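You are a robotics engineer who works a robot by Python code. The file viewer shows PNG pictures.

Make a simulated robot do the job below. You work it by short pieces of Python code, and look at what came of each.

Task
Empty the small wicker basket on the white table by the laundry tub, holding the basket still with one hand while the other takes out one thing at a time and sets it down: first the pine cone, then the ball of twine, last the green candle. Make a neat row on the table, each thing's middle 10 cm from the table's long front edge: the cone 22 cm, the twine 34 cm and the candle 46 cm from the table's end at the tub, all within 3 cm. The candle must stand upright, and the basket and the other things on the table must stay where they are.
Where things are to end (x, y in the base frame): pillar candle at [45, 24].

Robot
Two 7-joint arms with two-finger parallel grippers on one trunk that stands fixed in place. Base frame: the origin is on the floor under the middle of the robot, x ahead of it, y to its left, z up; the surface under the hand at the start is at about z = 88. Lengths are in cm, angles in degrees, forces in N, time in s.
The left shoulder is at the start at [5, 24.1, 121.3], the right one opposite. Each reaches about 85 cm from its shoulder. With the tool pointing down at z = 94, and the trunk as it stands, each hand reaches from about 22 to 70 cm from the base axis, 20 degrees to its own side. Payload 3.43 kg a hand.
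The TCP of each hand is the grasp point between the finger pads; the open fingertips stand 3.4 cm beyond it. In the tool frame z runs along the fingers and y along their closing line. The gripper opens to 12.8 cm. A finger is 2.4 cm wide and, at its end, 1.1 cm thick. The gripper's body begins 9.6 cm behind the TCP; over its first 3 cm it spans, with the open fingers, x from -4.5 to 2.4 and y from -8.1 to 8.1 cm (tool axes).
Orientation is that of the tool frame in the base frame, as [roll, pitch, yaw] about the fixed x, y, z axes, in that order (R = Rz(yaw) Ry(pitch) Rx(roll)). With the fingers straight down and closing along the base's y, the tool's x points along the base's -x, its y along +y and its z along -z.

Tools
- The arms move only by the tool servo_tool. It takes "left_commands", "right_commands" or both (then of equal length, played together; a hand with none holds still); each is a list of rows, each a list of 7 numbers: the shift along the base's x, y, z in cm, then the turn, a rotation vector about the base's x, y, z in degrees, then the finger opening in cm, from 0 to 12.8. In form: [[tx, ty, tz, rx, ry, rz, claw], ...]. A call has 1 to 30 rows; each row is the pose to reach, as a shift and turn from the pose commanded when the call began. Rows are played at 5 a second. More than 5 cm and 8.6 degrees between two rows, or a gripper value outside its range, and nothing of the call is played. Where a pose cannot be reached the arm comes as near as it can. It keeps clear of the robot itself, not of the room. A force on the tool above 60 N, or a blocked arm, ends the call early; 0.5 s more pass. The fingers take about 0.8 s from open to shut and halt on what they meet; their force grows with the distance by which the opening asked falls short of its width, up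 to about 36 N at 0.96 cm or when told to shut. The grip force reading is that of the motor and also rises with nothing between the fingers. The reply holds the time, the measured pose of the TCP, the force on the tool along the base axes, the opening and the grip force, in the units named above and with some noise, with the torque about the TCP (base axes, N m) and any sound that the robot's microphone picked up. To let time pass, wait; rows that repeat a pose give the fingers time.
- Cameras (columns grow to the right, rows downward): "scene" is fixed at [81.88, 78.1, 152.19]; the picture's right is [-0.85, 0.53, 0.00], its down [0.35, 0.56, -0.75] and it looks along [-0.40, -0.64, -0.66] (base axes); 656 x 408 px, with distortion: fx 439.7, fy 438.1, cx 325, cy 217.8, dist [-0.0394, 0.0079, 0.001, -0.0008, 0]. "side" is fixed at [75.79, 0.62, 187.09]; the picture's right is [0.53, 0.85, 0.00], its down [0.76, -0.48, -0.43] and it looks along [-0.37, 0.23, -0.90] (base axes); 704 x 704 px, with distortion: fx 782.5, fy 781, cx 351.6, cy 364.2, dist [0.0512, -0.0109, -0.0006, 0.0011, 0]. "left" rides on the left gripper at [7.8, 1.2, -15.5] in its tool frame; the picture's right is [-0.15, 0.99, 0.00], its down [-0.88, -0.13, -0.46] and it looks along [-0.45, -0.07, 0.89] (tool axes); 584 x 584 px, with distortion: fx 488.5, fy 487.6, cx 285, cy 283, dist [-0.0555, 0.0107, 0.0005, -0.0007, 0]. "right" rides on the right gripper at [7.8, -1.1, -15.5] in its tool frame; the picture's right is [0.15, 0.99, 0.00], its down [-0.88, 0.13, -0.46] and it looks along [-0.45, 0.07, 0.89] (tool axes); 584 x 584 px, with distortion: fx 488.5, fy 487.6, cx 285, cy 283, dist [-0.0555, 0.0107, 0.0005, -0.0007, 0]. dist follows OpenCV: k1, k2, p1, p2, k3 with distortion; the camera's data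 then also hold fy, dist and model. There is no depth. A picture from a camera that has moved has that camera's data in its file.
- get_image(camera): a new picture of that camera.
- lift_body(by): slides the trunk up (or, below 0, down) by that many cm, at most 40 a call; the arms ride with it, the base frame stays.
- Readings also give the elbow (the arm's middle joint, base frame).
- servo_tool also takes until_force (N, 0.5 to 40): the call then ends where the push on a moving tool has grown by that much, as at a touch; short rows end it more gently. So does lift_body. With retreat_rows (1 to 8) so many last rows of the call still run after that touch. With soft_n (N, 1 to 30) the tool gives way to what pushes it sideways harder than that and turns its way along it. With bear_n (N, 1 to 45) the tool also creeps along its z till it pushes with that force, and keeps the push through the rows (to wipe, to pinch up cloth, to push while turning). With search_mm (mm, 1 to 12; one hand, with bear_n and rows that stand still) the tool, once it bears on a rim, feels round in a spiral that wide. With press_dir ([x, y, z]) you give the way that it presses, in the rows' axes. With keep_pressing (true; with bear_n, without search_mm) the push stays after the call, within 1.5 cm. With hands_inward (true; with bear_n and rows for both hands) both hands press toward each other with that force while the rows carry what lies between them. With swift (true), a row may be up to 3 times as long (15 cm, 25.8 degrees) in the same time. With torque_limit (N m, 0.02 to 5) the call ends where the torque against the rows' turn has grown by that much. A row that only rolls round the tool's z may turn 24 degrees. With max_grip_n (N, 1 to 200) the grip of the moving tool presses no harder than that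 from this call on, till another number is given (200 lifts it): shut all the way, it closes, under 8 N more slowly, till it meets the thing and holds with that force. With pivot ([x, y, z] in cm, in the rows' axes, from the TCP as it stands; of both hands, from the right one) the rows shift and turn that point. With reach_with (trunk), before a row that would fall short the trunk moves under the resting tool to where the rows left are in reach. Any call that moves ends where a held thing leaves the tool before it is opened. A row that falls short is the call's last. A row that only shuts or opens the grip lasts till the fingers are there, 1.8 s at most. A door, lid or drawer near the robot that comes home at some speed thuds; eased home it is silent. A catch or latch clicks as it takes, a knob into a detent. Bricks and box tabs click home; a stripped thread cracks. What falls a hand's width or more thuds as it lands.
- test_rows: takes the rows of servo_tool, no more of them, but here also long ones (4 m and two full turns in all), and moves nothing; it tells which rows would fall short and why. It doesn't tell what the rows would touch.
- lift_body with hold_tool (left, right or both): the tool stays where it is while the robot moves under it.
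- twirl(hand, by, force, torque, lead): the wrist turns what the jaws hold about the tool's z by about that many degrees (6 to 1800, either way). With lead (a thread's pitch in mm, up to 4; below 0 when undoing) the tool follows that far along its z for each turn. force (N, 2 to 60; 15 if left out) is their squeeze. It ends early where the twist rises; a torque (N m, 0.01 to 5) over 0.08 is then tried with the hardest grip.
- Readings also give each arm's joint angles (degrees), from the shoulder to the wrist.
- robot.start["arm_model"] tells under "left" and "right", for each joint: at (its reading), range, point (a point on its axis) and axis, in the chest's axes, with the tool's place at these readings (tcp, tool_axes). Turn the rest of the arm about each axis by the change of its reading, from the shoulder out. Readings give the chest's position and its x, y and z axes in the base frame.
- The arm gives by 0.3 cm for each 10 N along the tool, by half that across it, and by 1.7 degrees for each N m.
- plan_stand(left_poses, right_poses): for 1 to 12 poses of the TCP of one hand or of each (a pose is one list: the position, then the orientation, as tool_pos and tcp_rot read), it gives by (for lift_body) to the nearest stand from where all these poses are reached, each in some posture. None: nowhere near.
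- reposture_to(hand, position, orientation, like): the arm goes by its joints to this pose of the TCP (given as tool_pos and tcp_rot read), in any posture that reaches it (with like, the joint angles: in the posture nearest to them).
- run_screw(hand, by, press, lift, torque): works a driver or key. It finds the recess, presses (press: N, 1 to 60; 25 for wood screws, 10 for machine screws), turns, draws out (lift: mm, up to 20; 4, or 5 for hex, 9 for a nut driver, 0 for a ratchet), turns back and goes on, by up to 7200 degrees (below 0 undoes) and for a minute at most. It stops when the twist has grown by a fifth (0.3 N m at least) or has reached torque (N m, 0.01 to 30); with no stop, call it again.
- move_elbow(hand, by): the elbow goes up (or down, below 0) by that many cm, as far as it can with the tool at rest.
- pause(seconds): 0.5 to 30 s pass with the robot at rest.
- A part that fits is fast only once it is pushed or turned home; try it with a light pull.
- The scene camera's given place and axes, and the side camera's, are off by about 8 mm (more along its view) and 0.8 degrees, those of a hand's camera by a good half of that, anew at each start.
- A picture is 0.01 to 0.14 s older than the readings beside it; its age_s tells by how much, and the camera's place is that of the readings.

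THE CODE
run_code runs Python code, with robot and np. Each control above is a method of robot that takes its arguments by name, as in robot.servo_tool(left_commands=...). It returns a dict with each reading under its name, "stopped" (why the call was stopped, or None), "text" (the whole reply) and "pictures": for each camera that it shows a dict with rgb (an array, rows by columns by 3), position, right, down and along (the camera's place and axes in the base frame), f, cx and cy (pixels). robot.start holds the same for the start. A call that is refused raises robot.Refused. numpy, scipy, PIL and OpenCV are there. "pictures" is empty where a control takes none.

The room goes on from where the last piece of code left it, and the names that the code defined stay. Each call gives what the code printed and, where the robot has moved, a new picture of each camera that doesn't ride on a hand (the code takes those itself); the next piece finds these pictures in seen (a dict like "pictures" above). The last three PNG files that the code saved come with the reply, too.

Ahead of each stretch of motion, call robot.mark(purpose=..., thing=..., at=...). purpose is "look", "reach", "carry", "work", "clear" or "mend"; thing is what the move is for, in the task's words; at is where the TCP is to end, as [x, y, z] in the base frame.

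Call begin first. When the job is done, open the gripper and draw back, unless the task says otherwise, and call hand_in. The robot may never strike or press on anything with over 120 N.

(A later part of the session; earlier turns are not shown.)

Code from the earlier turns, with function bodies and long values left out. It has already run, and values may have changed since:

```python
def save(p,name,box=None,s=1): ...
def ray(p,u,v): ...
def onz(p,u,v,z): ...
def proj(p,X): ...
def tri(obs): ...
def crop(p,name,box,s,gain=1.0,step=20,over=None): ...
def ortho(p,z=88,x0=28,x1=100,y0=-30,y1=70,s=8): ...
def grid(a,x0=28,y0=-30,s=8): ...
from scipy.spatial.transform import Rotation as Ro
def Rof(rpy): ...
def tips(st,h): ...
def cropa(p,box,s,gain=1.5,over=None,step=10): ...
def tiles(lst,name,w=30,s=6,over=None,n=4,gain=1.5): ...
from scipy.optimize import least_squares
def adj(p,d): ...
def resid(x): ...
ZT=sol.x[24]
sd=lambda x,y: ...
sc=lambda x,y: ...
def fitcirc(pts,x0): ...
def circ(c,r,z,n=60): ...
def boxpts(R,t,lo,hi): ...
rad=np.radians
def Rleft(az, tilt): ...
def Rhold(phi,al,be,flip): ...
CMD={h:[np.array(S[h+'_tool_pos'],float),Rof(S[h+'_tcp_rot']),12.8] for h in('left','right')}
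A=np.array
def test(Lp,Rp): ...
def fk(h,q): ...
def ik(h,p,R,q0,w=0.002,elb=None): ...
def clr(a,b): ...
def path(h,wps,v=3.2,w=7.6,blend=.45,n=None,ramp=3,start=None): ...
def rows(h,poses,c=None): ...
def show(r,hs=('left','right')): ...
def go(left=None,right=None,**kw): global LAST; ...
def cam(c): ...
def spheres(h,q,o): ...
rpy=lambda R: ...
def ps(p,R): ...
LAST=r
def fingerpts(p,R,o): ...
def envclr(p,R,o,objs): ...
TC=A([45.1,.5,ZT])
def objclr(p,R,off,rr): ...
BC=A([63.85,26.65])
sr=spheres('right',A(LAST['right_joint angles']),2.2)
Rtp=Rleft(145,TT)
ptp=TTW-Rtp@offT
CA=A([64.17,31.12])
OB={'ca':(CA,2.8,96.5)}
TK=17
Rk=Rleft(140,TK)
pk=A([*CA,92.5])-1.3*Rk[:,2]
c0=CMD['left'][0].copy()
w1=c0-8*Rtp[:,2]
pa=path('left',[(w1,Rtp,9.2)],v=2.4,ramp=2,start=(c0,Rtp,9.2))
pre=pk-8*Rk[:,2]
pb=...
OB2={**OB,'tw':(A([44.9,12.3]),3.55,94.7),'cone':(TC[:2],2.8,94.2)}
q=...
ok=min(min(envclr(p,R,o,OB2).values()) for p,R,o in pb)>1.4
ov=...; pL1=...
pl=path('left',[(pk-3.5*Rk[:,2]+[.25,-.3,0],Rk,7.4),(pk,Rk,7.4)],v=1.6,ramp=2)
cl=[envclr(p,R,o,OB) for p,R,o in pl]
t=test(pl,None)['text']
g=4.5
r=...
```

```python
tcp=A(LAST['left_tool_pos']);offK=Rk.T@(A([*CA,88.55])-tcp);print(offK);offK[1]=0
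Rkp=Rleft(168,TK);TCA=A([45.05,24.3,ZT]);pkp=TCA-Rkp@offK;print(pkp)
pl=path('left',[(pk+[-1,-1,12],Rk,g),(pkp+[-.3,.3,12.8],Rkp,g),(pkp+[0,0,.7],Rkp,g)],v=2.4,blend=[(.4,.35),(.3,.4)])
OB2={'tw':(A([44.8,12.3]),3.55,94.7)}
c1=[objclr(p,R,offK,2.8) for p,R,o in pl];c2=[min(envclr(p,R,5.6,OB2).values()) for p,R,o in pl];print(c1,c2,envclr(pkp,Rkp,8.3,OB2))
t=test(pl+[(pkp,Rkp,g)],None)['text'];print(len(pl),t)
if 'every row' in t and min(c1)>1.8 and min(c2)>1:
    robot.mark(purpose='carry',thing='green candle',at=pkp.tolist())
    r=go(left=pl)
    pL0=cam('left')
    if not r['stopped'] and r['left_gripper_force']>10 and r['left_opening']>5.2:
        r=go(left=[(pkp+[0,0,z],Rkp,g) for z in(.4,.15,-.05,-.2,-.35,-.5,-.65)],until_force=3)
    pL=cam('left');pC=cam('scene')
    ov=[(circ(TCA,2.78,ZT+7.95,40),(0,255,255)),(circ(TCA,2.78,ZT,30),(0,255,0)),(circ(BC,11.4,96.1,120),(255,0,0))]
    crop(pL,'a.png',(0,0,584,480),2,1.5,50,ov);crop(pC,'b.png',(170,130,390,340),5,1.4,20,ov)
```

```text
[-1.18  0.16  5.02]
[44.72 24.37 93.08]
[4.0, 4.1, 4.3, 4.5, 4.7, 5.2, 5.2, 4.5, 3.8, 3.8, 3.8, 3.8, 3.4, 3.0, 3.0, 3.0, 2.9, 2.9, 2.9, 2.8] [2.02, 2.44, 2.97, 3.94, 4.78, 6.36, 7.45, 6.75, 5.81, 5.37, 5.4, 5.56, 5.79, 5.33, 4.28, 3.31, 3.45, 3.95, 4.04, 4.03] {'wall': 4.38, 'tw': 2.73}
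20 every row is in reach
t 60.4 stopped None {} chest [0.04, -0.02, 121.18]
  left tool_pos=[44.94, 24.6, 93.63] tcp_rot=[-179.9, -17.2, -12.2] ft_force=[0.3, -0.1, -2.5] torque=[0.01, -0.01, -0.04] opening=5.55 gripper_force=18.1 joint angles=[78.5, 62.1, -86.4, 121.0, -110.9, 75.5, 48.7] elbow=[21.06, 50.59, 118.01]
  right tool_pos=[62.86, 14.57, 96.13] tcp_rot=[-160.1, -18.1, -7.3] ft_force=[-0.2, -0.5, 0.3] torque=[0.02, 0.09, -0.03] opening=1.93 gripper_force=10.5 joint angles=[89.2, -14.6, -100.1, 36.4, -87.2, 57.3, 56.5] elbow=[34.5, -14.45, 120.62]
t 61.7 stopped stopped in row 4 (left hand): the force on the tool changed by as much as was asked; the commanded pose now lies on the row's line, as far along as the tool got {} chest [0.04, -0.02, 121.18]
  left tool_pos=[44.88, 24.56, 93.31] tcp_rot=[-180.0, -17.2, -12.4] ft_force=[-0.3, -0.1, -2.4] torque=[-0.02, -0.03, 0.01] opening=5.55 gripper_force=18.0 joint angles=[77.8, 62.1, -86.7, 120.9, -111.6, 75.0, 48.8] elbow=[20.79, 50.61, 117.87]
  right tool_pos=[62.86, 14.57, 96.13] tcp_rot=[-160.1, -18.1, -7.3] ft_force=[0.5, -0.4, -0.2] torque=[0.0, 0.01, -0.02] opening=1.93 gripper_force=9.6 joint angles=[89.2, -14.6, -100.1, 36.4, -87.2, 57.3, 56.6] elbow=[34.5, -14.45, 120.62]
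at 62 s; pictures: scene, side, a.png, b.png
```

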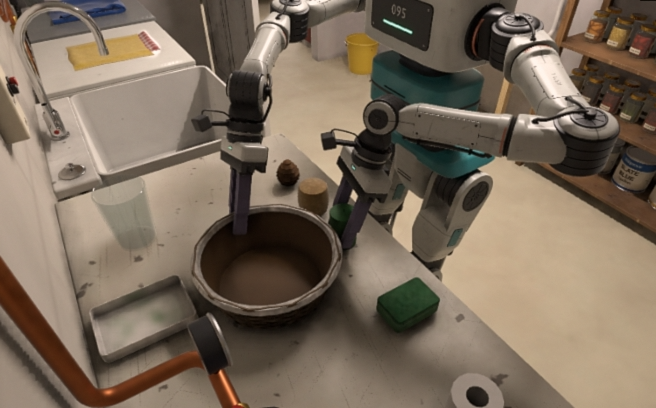

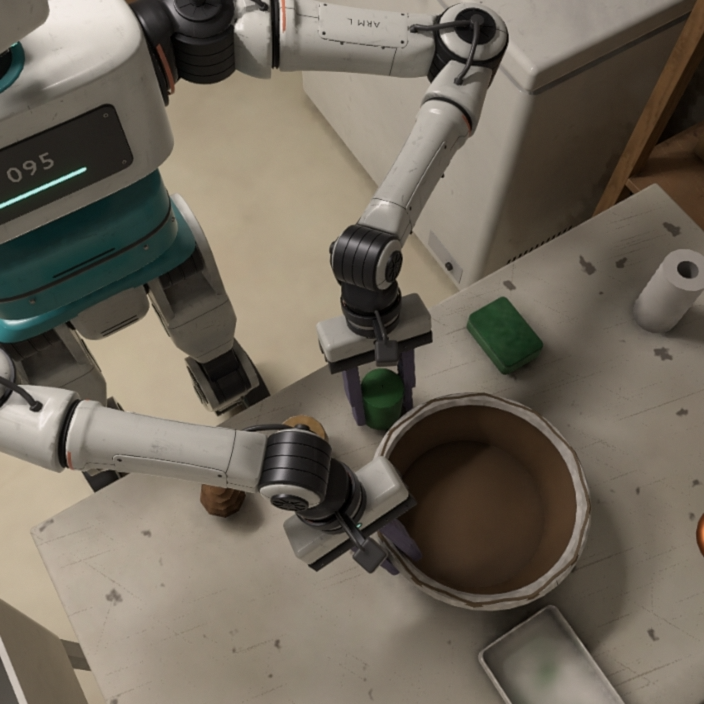

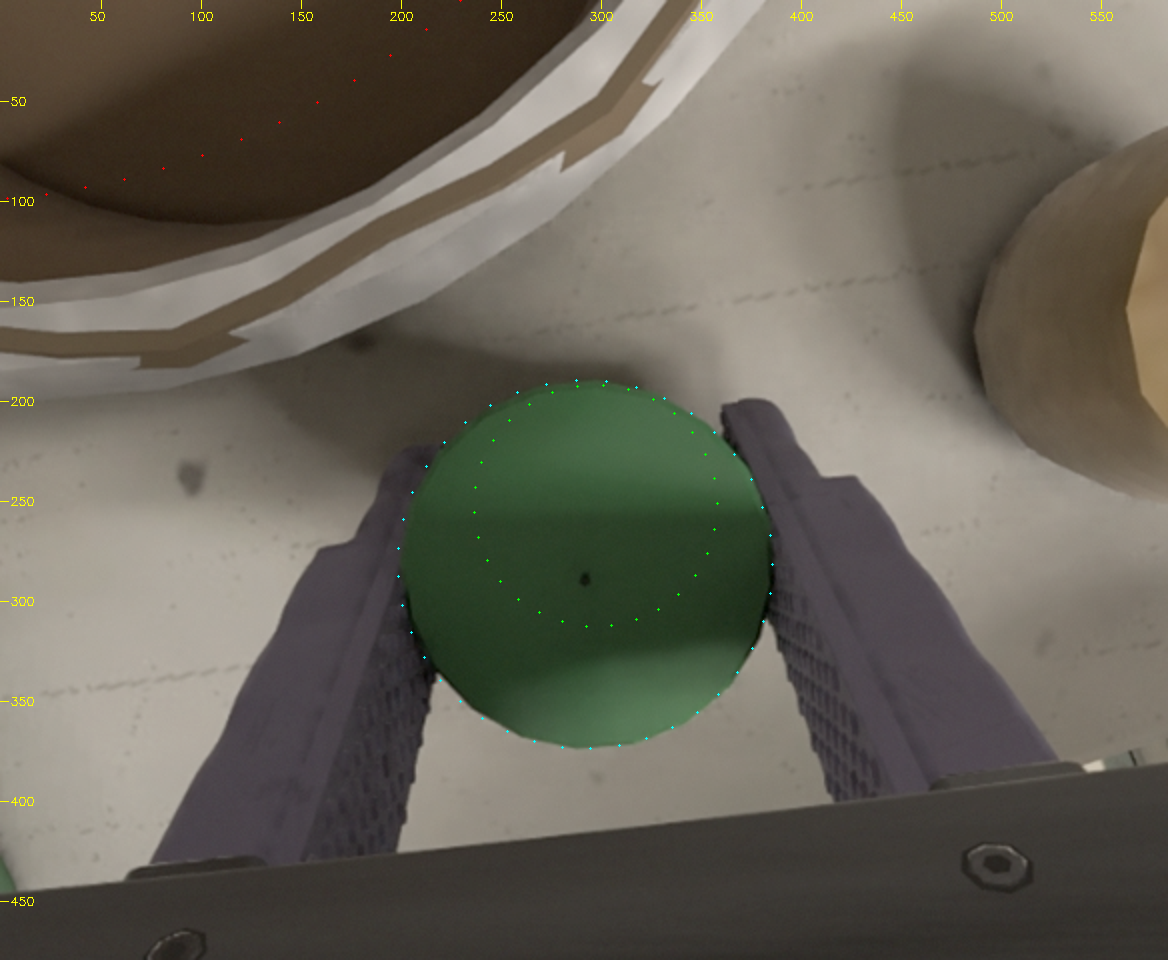

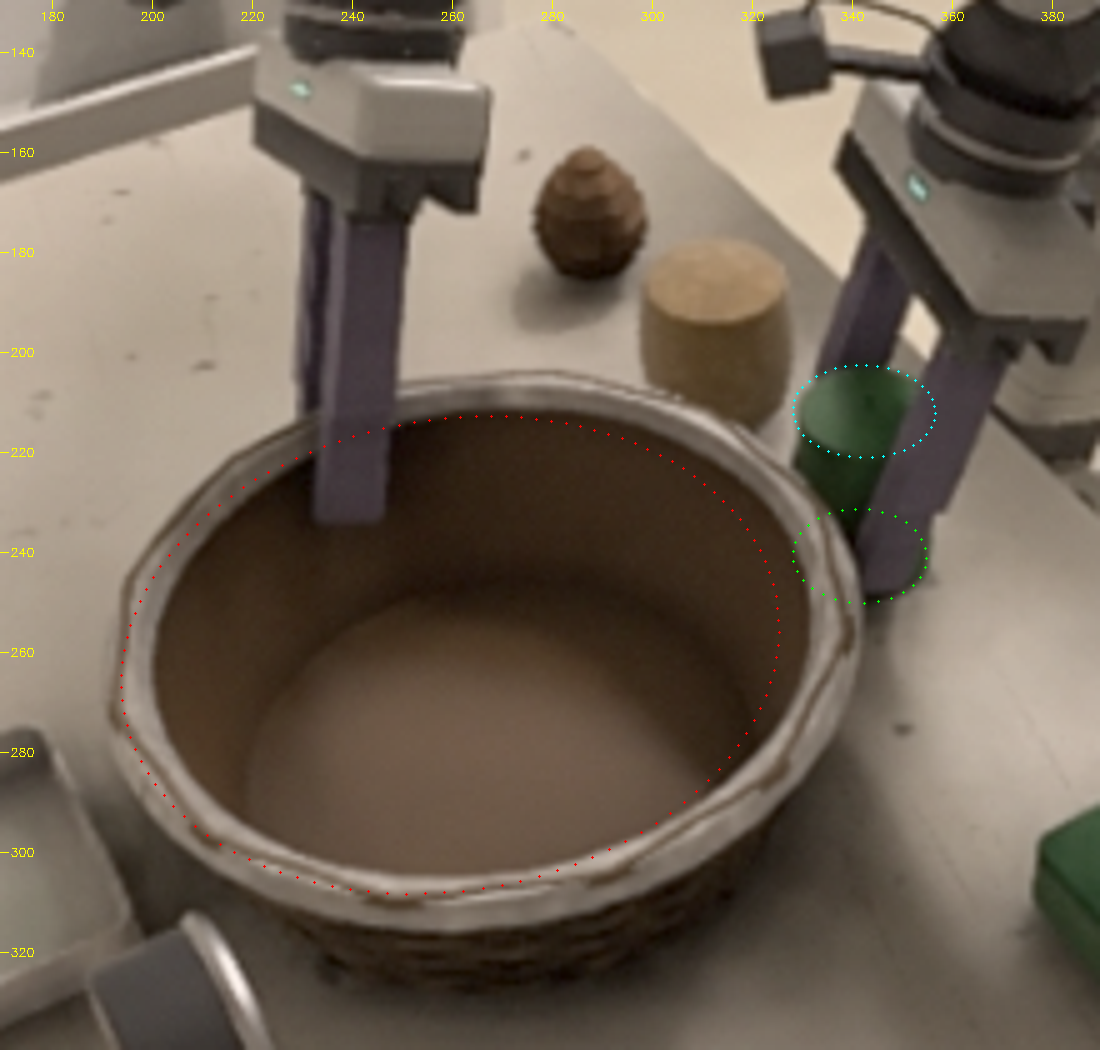

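```python
c0=CMD['left'][0].copy();Rn=CMD['left'][1].copy();c1=c0+[0,0,-.15]
pa=path('left',[(c1-9*Rn[:,2],Rn,8.3),(A([38,32,110.]),Rleft(168,14),8.3)],v=2.6,ramp=2.5,start=(c1,Rn,8.3),blend=[(.2,.4)])
OB2={'tw':(A([44.8,12.3]),3.55,94.7),'ca':(A([45.15,24.45]),2.8,96.4)}
print([envclr(p,R,o,OB2) for p,R,o in pa]);t=test(pa,None)['text'];print(t)
if 'every row' in t:
    r=go(left=[(c1,Rn,g)])
    robot.mark(purpose='clear',thing='green candle',at=pa[-1][0].tolist())
    r=go(left=[(c1,Rn,8.3)])
    pL0=cam('left')
    if r['left_opening']>7.8: r=go(left=pa)
pL=cam('left');pS=cam('side');pC=cam('scene');pR=cam('right')
B0=A([64.02,26.72])
ov=[(circ(B0,11.4,96.1,120),(255,0,0)),(circ(B0,12.8,96.78,24)[1::2],(0,255,0)),(circ(TCA,2.78,ZT+7.95,40),(0,255,255))]
crop(pS,'a.png',(360,385,620,645),4,1.5,20,ov);crop(pC,'b.png',(170,195,350,345),6,1.5,20,ov);crop(pL,'c.png',(0,0,584,480),2,1.3,50,ov)
```

```text
[{'wall': 4.2, 'tw': 2.96, 'ca': 1.3}, {'wall': 4.23, 'tw': 3.15, 'ca': 1.3}, {'wall': 4.23, 'tw': 3.51, 'ca': 1.3}, {'wall': 4.73, 'tw': 4.15, 'ca': 1.32}, {'wall': 6.14, 'tw': 5.93, 'ca': 2.5}, {'wall': 7.98, 'tw': 8.21, 'ca': 4.14}, {'wall': 9.93, 'tw': 10.54, 'ca': 5.91}, {'wall': 11.94, 'tw': 12.9, 'ca': 7.77}, {'wall': 14.02, 'tw': 15.25, 'ca': 9.68}, {'wall': 15.29, 'tw': 16.67, 'ca': 10.87}, {'wall': 15.71, 'tw': 17.14, 'ca': 11.28}]
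every row is in reach
t 62.0 stopped None {} chest [0.03, -0.01, 121.18]
  left tool_pos=[44.88, 24.56, 93.28] tcp_rot=[-179.9, -17.2, -12.2] ft_force=[-0.4, 0.8, 1.1] torque=[0.02, 0.02, -0.05] opening=5.55 gripper_force=18.0 joint angles=[77.8, 62.0, -86.7, 120.9, -111.8, 75.1, 48.9] elbow=[20.78, 50.75, 117.87]
  right tool_pos=[62.86, 14.57, 96.13] tcp_rot=[-160.1, -18.1, -7.3] ft_force=[0.5, -0.5, 0.2] torque=[0.07, 0.06, -0.03] opening=1.93 gripper_force=10.5 joint angles=[89.2, -14.6, -100.1, 36.4, -87.2, 57.3, 56.5] elbow=[34.5, -14.45, 120.62]
t 62.8 stopped None {} chest [0.03, -0.02, 121.18]
  left tool_pos=[44.98, 24.45, 93.03] tcp_rot=[-179.9, -17.1, -12.3] ft_force=[0.6, 0.0, 0.1] torque=[0.01, -0.02, -0.05] opening=8.32 gripper_force=0.0 joint angles=[77.6, 61.9, -86.8, 120.8, -112.0, 74.9, 49.0] elbow=[20.73, 50.41, 117.75]
  right tool_pos=[62.85, 14.57, 96.13] tcp_rot=[-160.1, -18.1, -7.3] ft_force=[0.7, 0.1, -0.4] torque=[-0.03, 0.02, -0.1] opening=1.93 gripper_force=10.1 joint angles=[89.2, -14.6, -100.1, 36.4, -87.2, 57.3, 56.6] elbow=[34.5, -14.45, 120.62]
t 65.4 stopped None {} chest [0.03, -0.02, 121.18]
  left tool_pos=[37.81, 31.89, 109.68] tcp_rot=[-179.8, -13.8, -11.8] ft_force=[0.0, -0.6, -0.4] torque=[-0.02, -0.05, -0.04] opening=8.32 gripper_force=0.1 joint angles=[94.3, 77.8, -69.8, 126.6, -83.2, 98.1, 37.6] elbow=[13.39, 54.02, 122.57]
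  right tool_pos=[62.85, 14.57, 96.13] tcp_rot=[-160.1, -18.1, -7.3] ft_force=[0.6, 0.2, 0.0] torque=[-0.1, 0.01, -0.09] opening=1.93 gripper_force=10.3 joint angles=[89.2, -14.6, -100.1, 36.4, -87.2, 57.3, 56.6] elbow=[34.5, -14.45, 120.62]
at 65 s; pictures: scene, side, a.png, b.png, c.png
```

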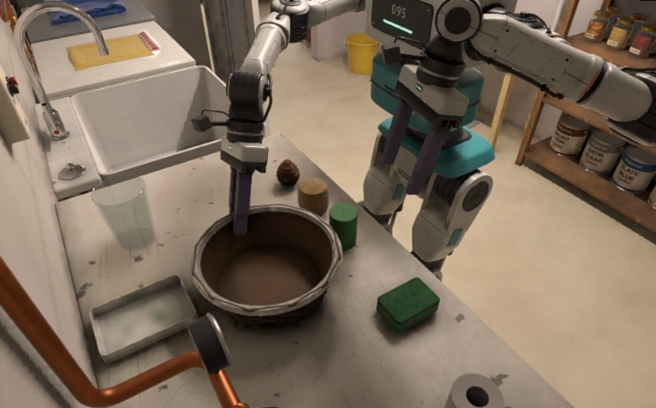

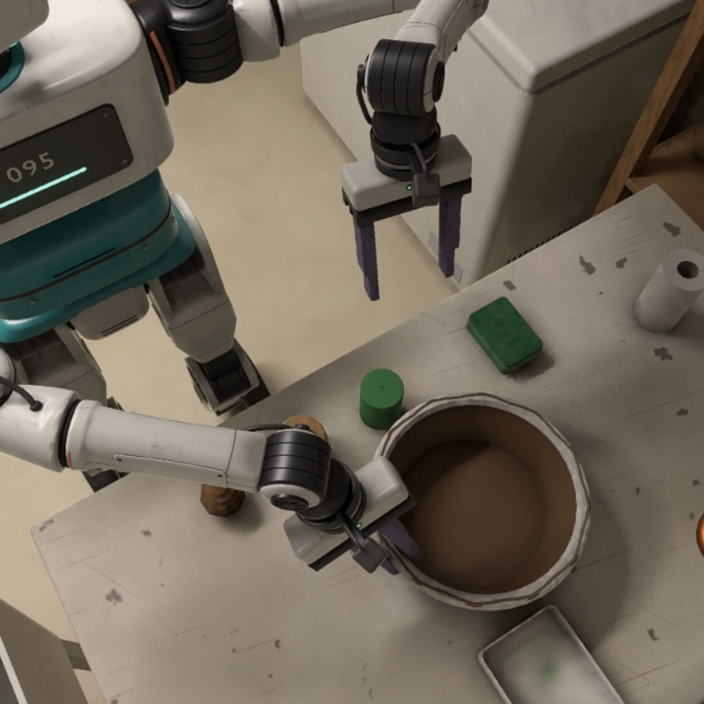

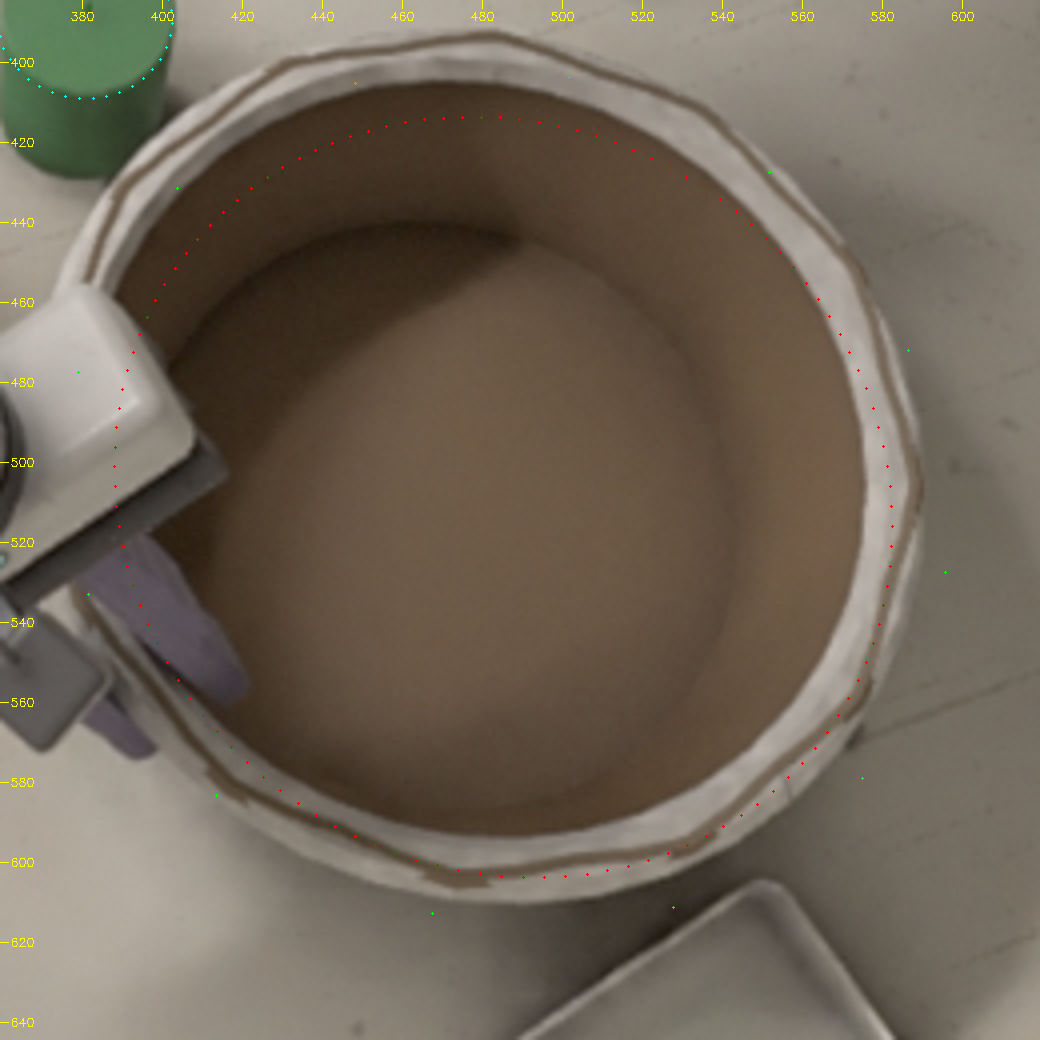

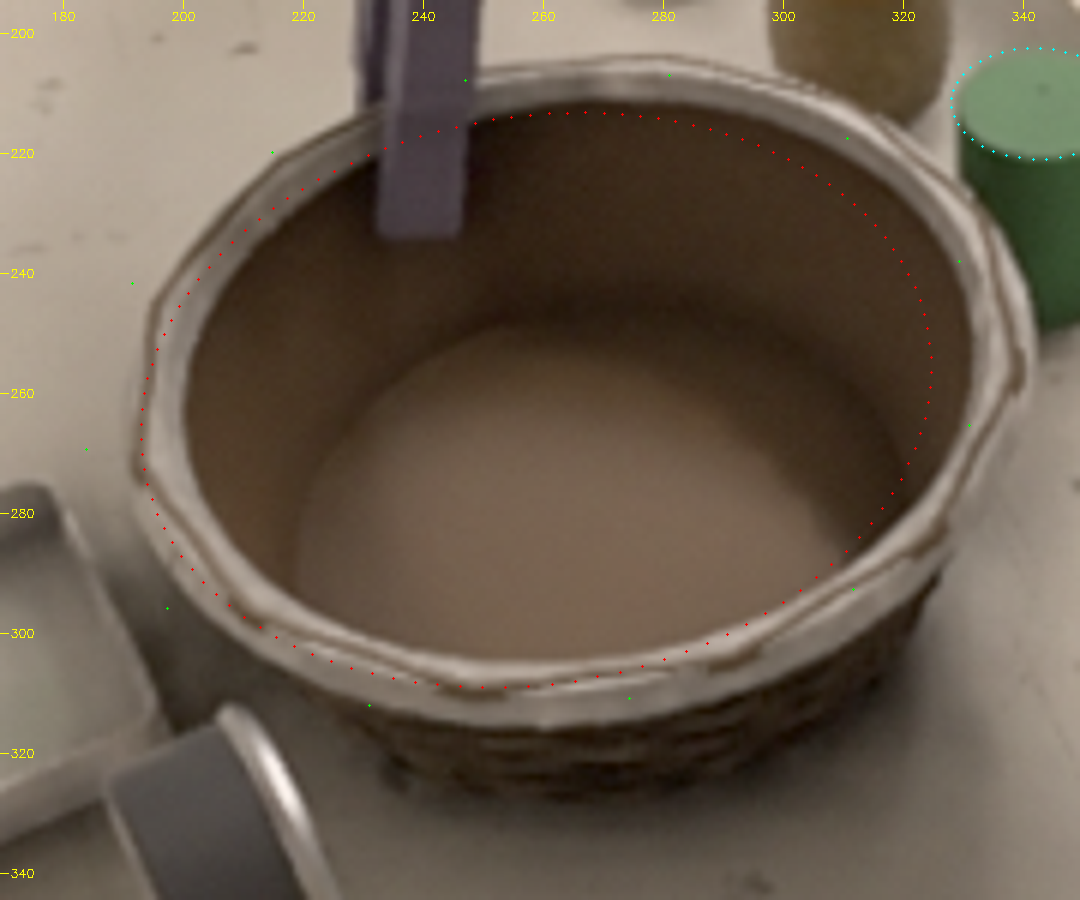

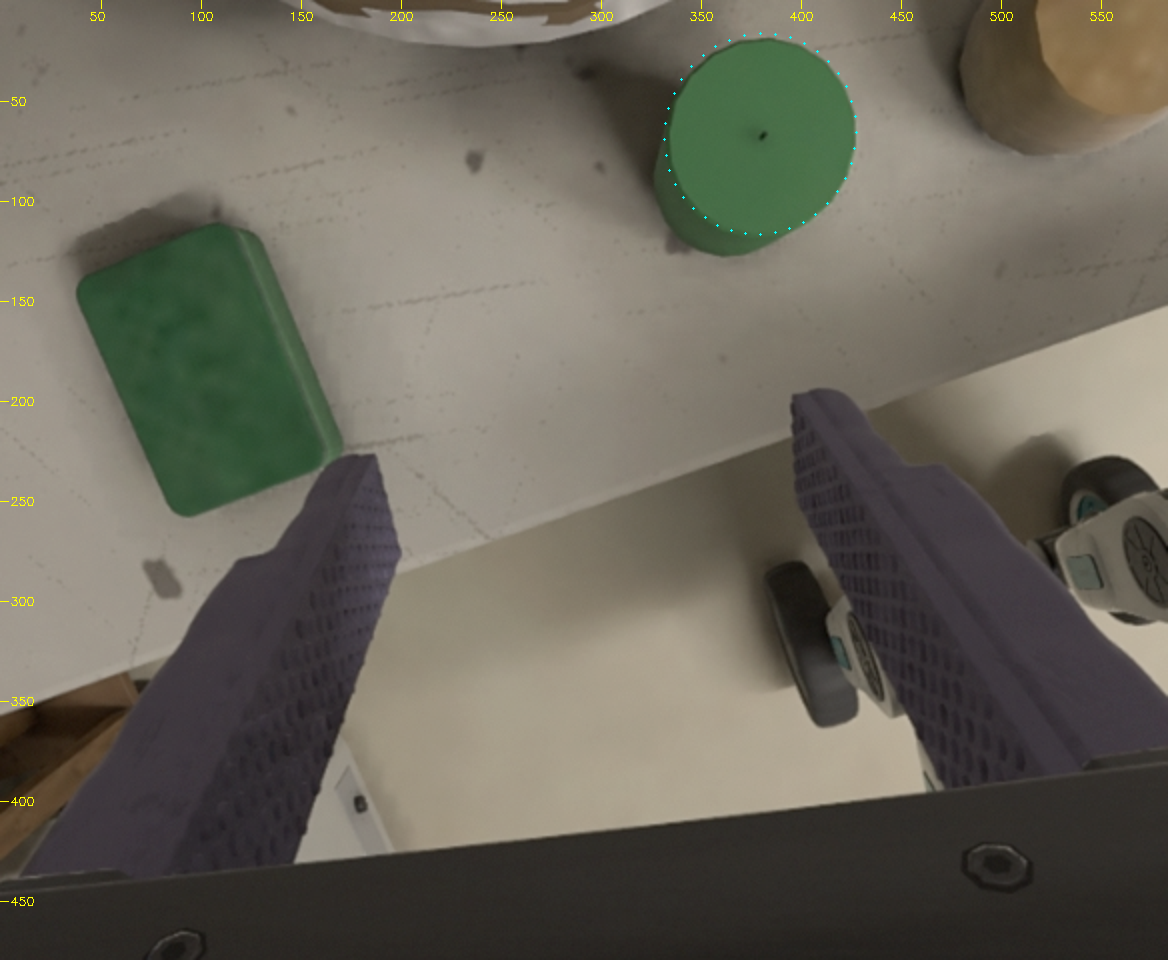

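```python
cs=[(165,(285,65)),(135,(497,37)),(105,(700,108)),(75,(855,265)),(45,(917,485)),(15,(862,700)),(-15,(688,848)),(-45,(455,877)),(-75,(226,785)),(-165,(120,190))]
cc_=[(-135,(665,57)),(-165,(870,112)),(135,(1018,372)),(105,(930,540)),(75,(732,660)),(45,(470,688)),(15,(243,610)),(-15,(138,462)),(-45,(155,303))]
def f(x):
    R=Ro.from_rotvec(rad(x[3:])).as_matrix();r=[]
    for lst,fn in((cs,sd),(cc_,sc)):
        for a,uv in lst:
            p,u,v=fn(*uv);r+=list(proj(p,x[:3]+R@[12.8*np.cos(rad(a)),12.8*np.sin(rad(a)),0])[0]-[u,v])
    return r
s=least_squares(f,[62.5,26.7,96.8,0,0,7]);print(s.x,np.abs(s.fun).max())
dyaw=-s.x[5];Rz=Ro.from_euler('z',dyaw,degrees=True).as_matrix()
CMD['right']=[A(LAST['right_tool_pos'],float),Rof(LAST['right_tcp_rot']),0]
p0=CMD['right'][0];pn=A([*B0,s.x[2]])+Rz@(p0-s.x[:3]);print(p0,pn)
pr=path('right',[(pn,Rz@CMD['right'][1],0)],n=4,ramp=1.5)
t=test(None,pr)['text'];print(t)
if 'every row' in t and np.linalg.norm(pn-p0)<.7 and abs(dyaw)<10:
    robot.mark(purpose='mend',thing='wicker basket',at=pn.tolist())
    r=go(right=pr)
    pS=cam('side');pC=cam('scene')
    crop(pS,'a.png',(360,385,620,645),3,1.5,20,ov);crop(pC,'b.png',(170,195,350,345),5,1.5,20,ov)
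```

```text
[62.63 26.7  96.7   0.38 -0.78  6.29] 3.03599012212851
[62.85 14.57 96.13] [62.91 14.64 96.13]
every row is in reach
t 67.1 stopped None {} chest [0.01, -0.02, 121.18]
  left tool_pos=[37.8, 31.85, 109.67] tcp_rot=[-179.8, -13.8, -11.8] ft_force=[-0.2, -0.8, -0.7] torque=[-0.03, -0.01, -0.02] opening=8.32 gripper_force=0.0 joint angles=[94.2, 77.8, -69.8, 126.6, -83.2, 98.1, 37.7] elbow=[13.39, 54.02, 122.57]
  right tool_pos=[62.95, 14.5, 96.24] tcp_rot=[-159.7, -18.1, -13.5] ft_force=[-0.3, 1.3, 2.0] torque=[0.25, -0.08, 0.12] opening=1.93 gripper_force=10.6 joint angles=[89.8, -15.3, -101.7, 37.1, -89.0, 57.0, 65.0] elbow=[34.37, -13.94, 120.6]
at 67 s; pictures: scene, side, a.png, b.png
```

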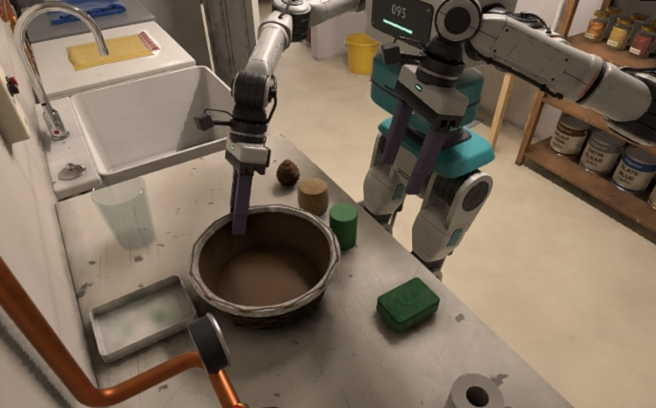

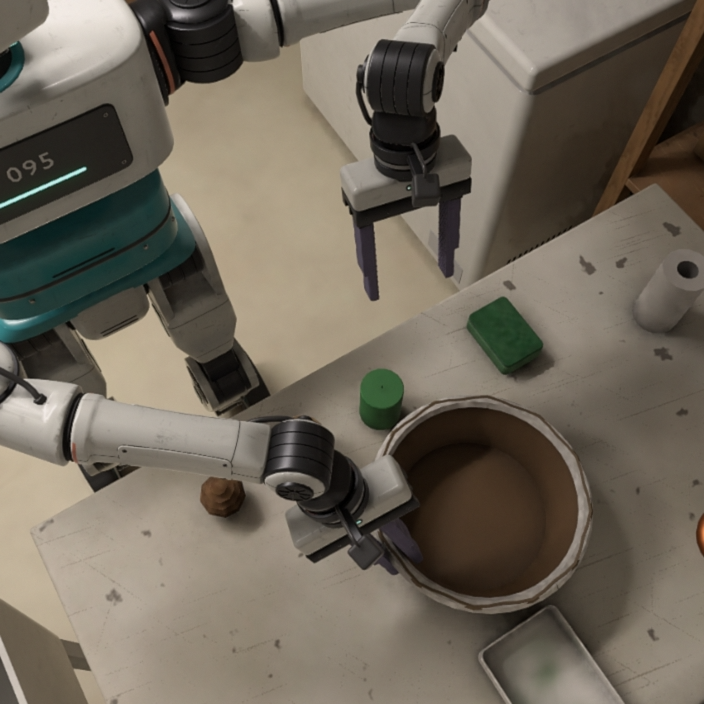

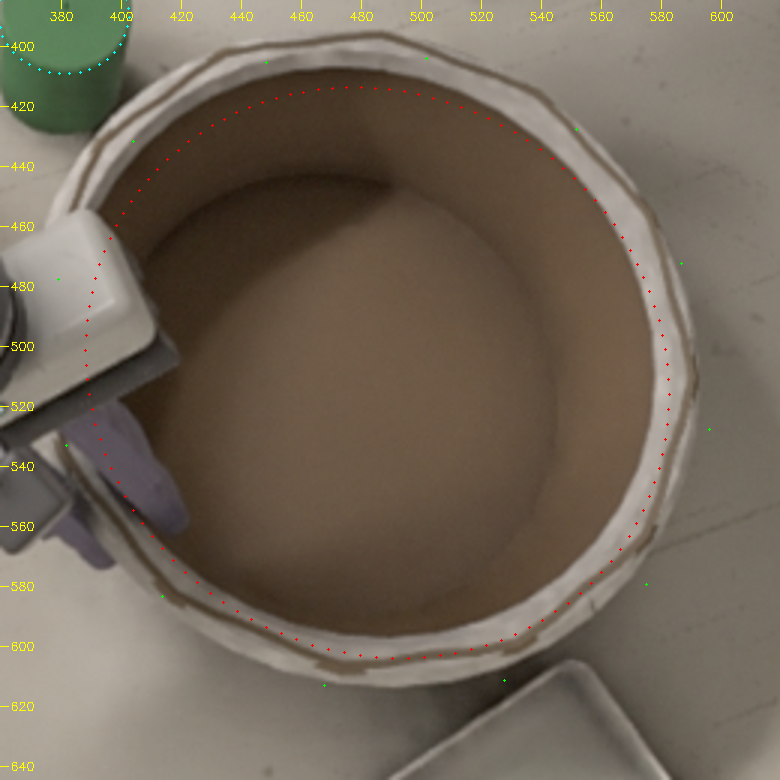

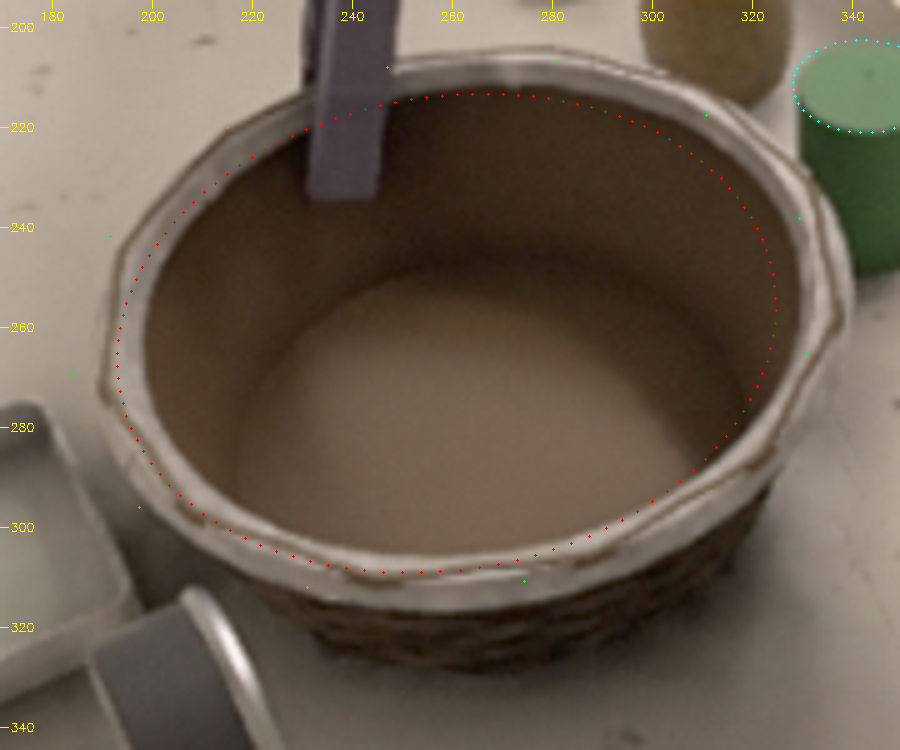

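```python
p0,R0=CMD['right'][0].copy(),CMD['right'][1].copy()
pe=A([47,-8,113.])
pr=path('right',[(p0-9*R0[:,2],R0,5.2),(pe,Rhold(-96,10,12,1),8.3)],v=3,ramp=3,start=(p0,R0,5.2),blend=[(.35,.35)])
t=test(None,pr)['text'];print(len(pr),t)
if 'every row' in t:
    robot.mark(purpose='clear',thing='wicker basket',at=pe.tolist())
    r=go(right=[(p0,R0,5.2)])
    if r['right_opening']>4.6: r=go(right=pr)
pS=cam('side');pC=cam('scene');pR=cam('right')
E0=A([35.2,-21.6])
ov=[(circ(B0,11.4,96.1,120),(255,0,0)),(circ(E0+[10,46],2.78,ZT+7.95,40),(0,255,255)),(circ(E0+[10,34],2.97,ZT+6.7,40),(0,255,255)),(circ(E0+[10,22],2.75,ZT+3.3,40),(0,255,255))]
crop(pS,'a.png',(170,330,620,645),3,1.3,50,ov);crop(pC,'b.png',(170,130,390,340),5,1.4,20,ov);crop(pR,'c.png',(0,0,584,480),2,1.3,50,ov)
```

```text
15 every row is in reach
t 68.5 stopped None {} chest [0.03, -0.02, 121.18]
  left tool_pos=[37.82, 31.86, 109.66] tcp_rot=[-179.8, -13.8, -11.8] ft_force=[0.8, 0.0, 0.8] torque=[0.05, 0.01, -0.01] opening=8.32 gripper_force=0.0 joint angles=[94.2, 77.8, -69.8, 126.6, -83.2, 98.1, 37.7] elbow=[13.39, 54.02, 122.57]
  right tool_pos=[62.81, 14.63, 96.3] tcp_rot=[-160.2, -17.9, -13.8] ft_force=[-0.2, -0.2, -0.3] torque=[0.0, 0.0, -0.01] opening=5.24 gripper_force=0.1 joint angles=[89.8, -16.1, -101.7, 35.9, -88.8, 57.8, 65.0] elbow=[34.42, -13.68, 120.7]
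t 72.1 stopped None {} chest [0.03, -0.01, 121.33]
  left tool_pos=[37.88, 31.96, 109.82] tcp_rot=[-179.8, -13.8, -11.8] ft_force=[0.7, -0.8, -0.5] torque=[-0.01, -0.01, 0.03] opening=8.32 gripper_force=0.1 joint angles=[94.1, 77.8, -69.9, 126.7, -83.3, 98.0, 37.8] elbow=[13.24, 53.86, 122.79]
  right tool_pos=[46.94, -8.0, 113.18] tcp_rot=[-169.8, -12.0, -8.3] ft_force=[0.1, -0.5, -0.1] torque=[-0.01, -0.05, 0.01] opening=8.33 gripper_force=0.1 joint angles=[116.0, 32.0, -95.3, 102.4, -76.3, 81.3, 77.7] elbow=[29.86, -38.91, 133.02]
at 72 s; pictures: scene, side, a.png, b.png, c.png
```

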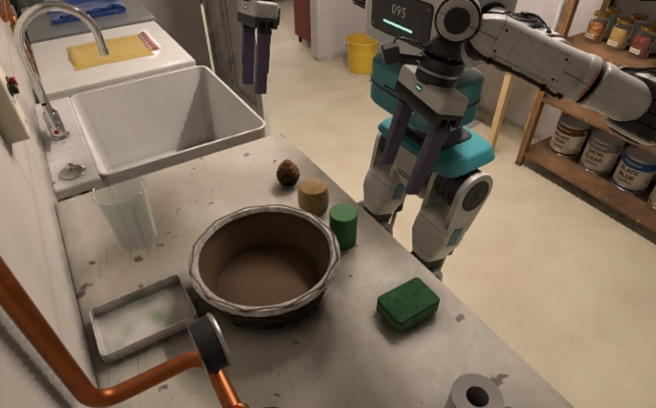

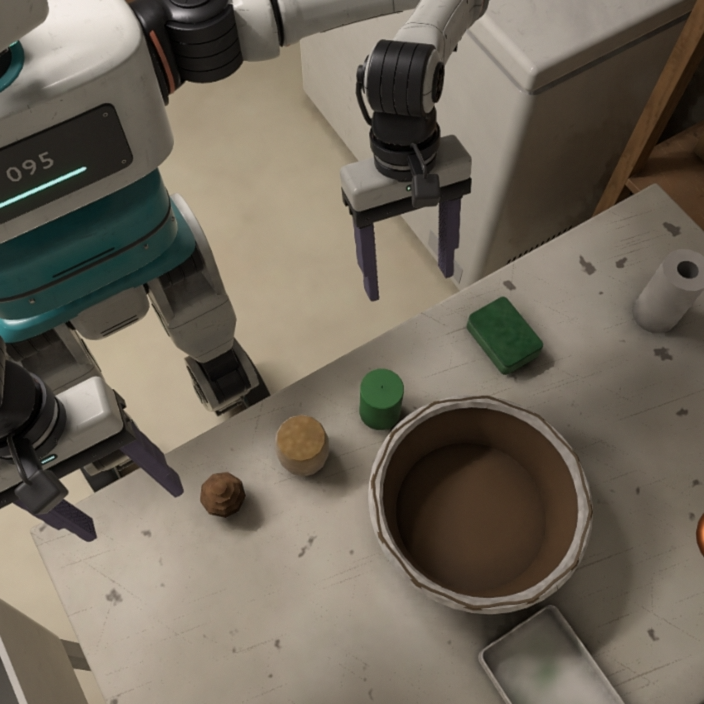

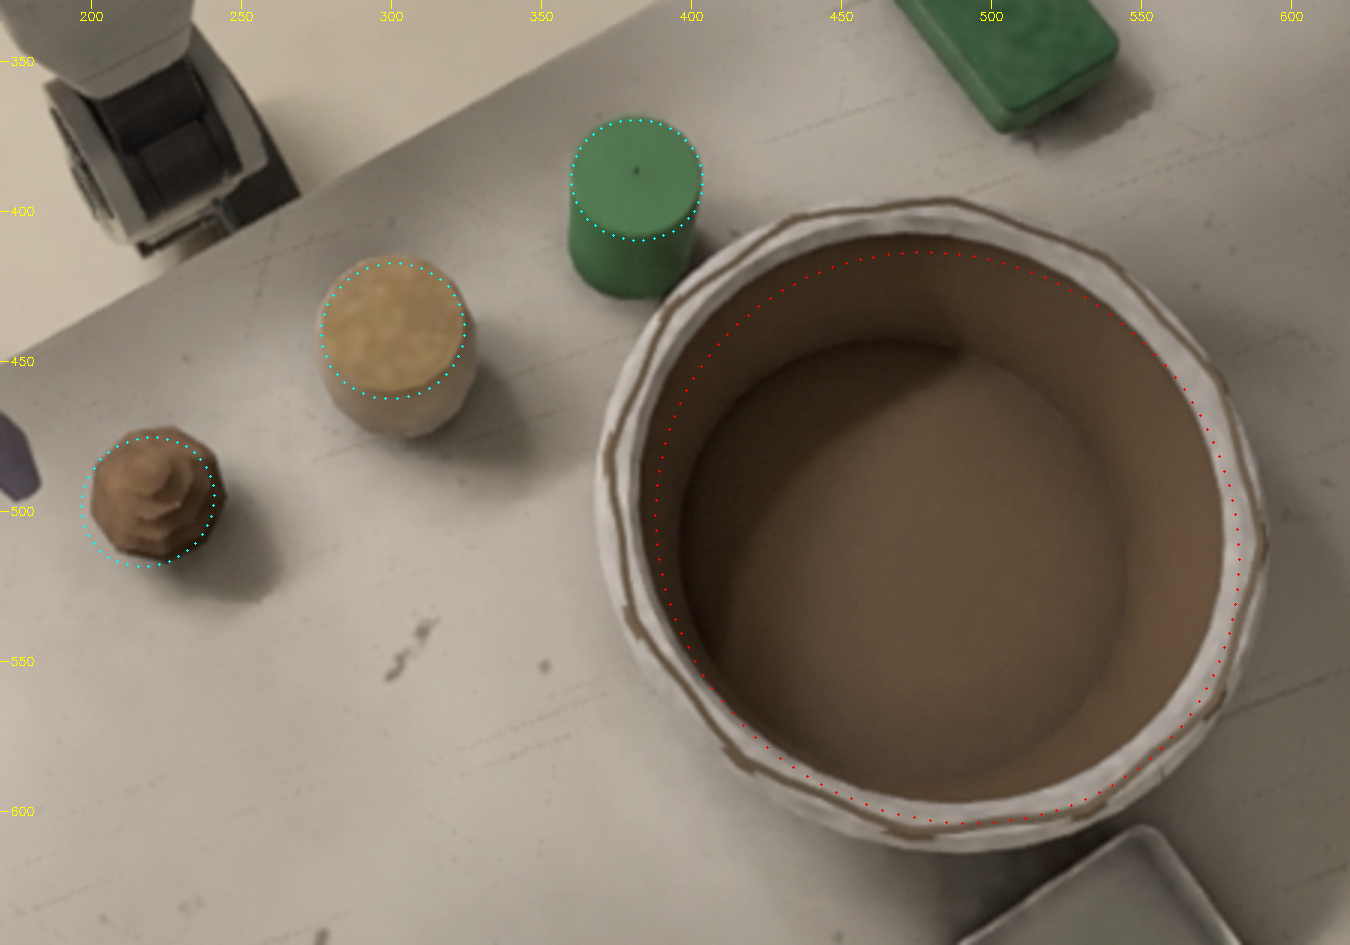

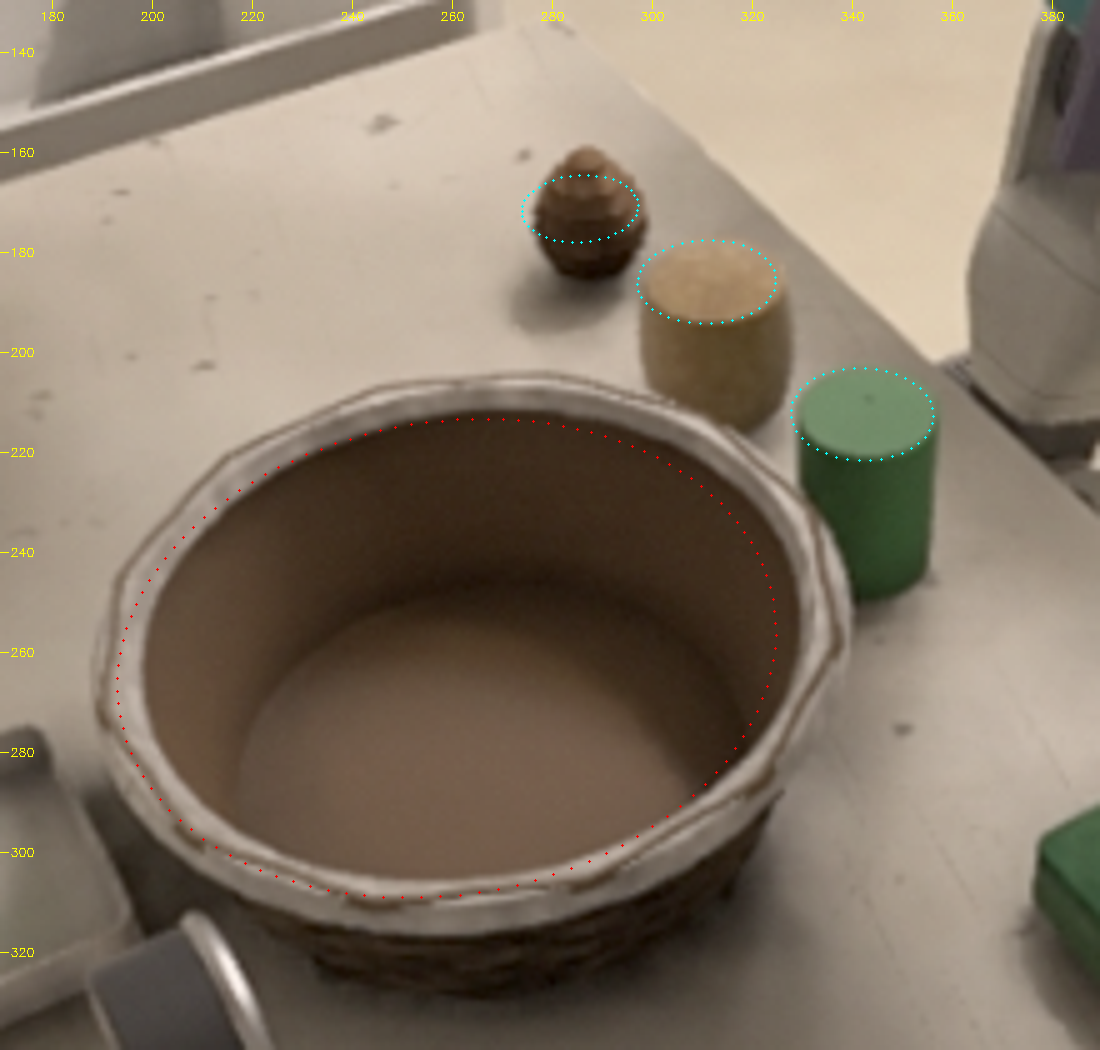

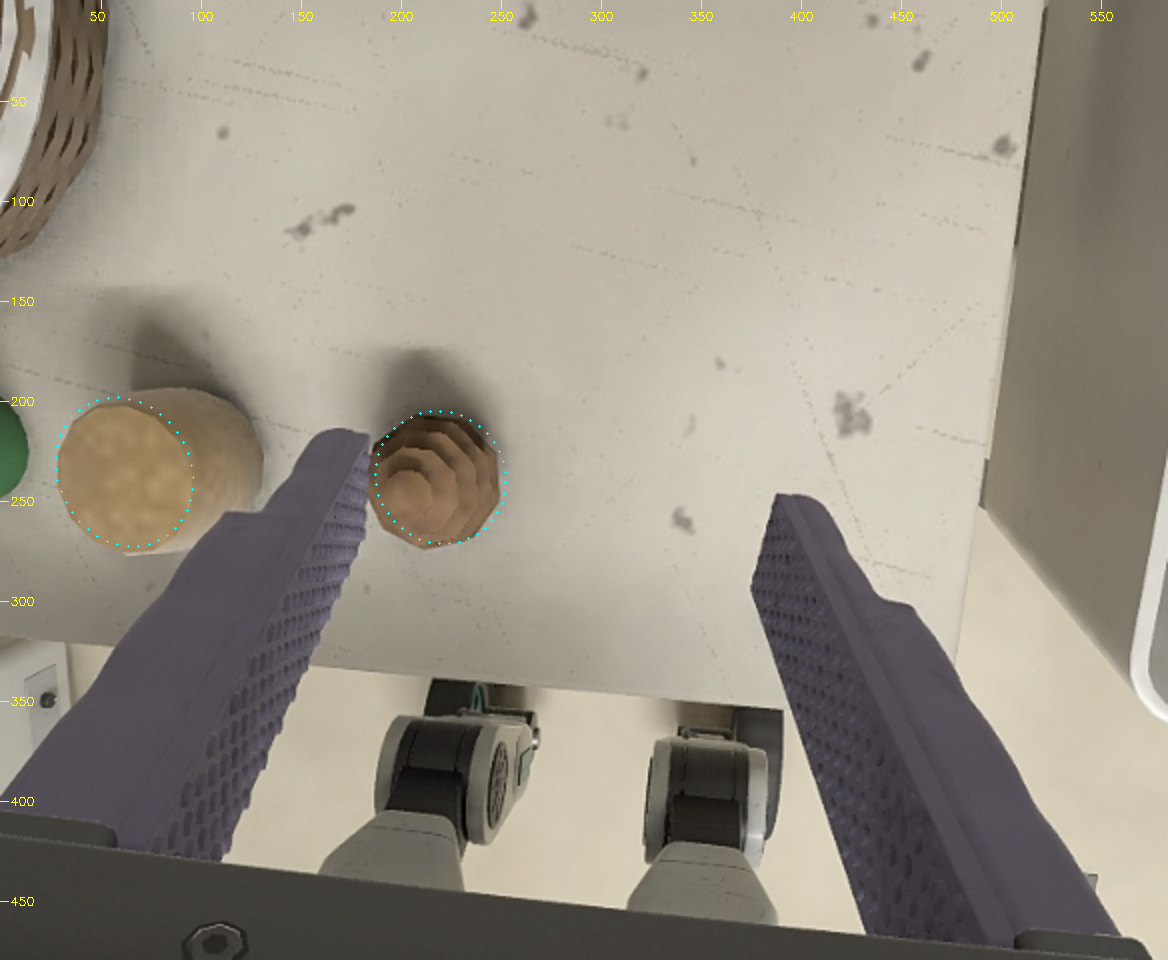

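```python
xe=np.mean([onz(pR,u/2,v/2,ZT)[0] for u,v in[(40,641),(450,679),(760,707)]]);ye=np.mean([onz(pR,u/2,v/2,ZT)[1] for u,v in[(1040,30),(1016,235),(982,490)]])
print('edge',xe,'end',ye)
s3=lambda x,y:(pS,170+x/3-.5,330+y/3-.5);c5=lambda x,y:(pC,170+x/5-.5,130+y/5-.5)
for n,o in{'cone':[s3(158,468),c5(588,158),(pR,204,245)],'twine':[s3(393,324),c5(716,282),(pR,62,238)],'candle':[s3(636,175),c5(867,412)]}.items():
    X,e=tri(o);print(n,X,e,'from edge',round(X[0]-xe,1),'from end',round(X[1]-ye,1))
pts=A([onz(*s3(*a),96.1)[:2] for a in[(910,233),(1224,520),(950,803),(640,500)]])
print('basket shift',least_squares(lambda x:np.linalg.norm(pts-x,axis=1)-11.4,B0).x-B0)
```

```text
edge 35.16723561765627 end -21.882869331898885
cone [45.07  1.09 94.27] [0.3, 0.18, 0.29] from edge 9.9 from end 23.0
twine [44.92 12.53 94.48] [0.04, 0.09, 0.11] from edge 9.8 from end 34.4
candle [45.01 24.46 95.9 ] [0.01, 0.01] from edge 9.8 from end 46.3
basket shift [-0.97 -0.04]
at 72 s; pictures: none, as the robot has not moved
```

Request:
hand_in()

```text
Handed in.
```

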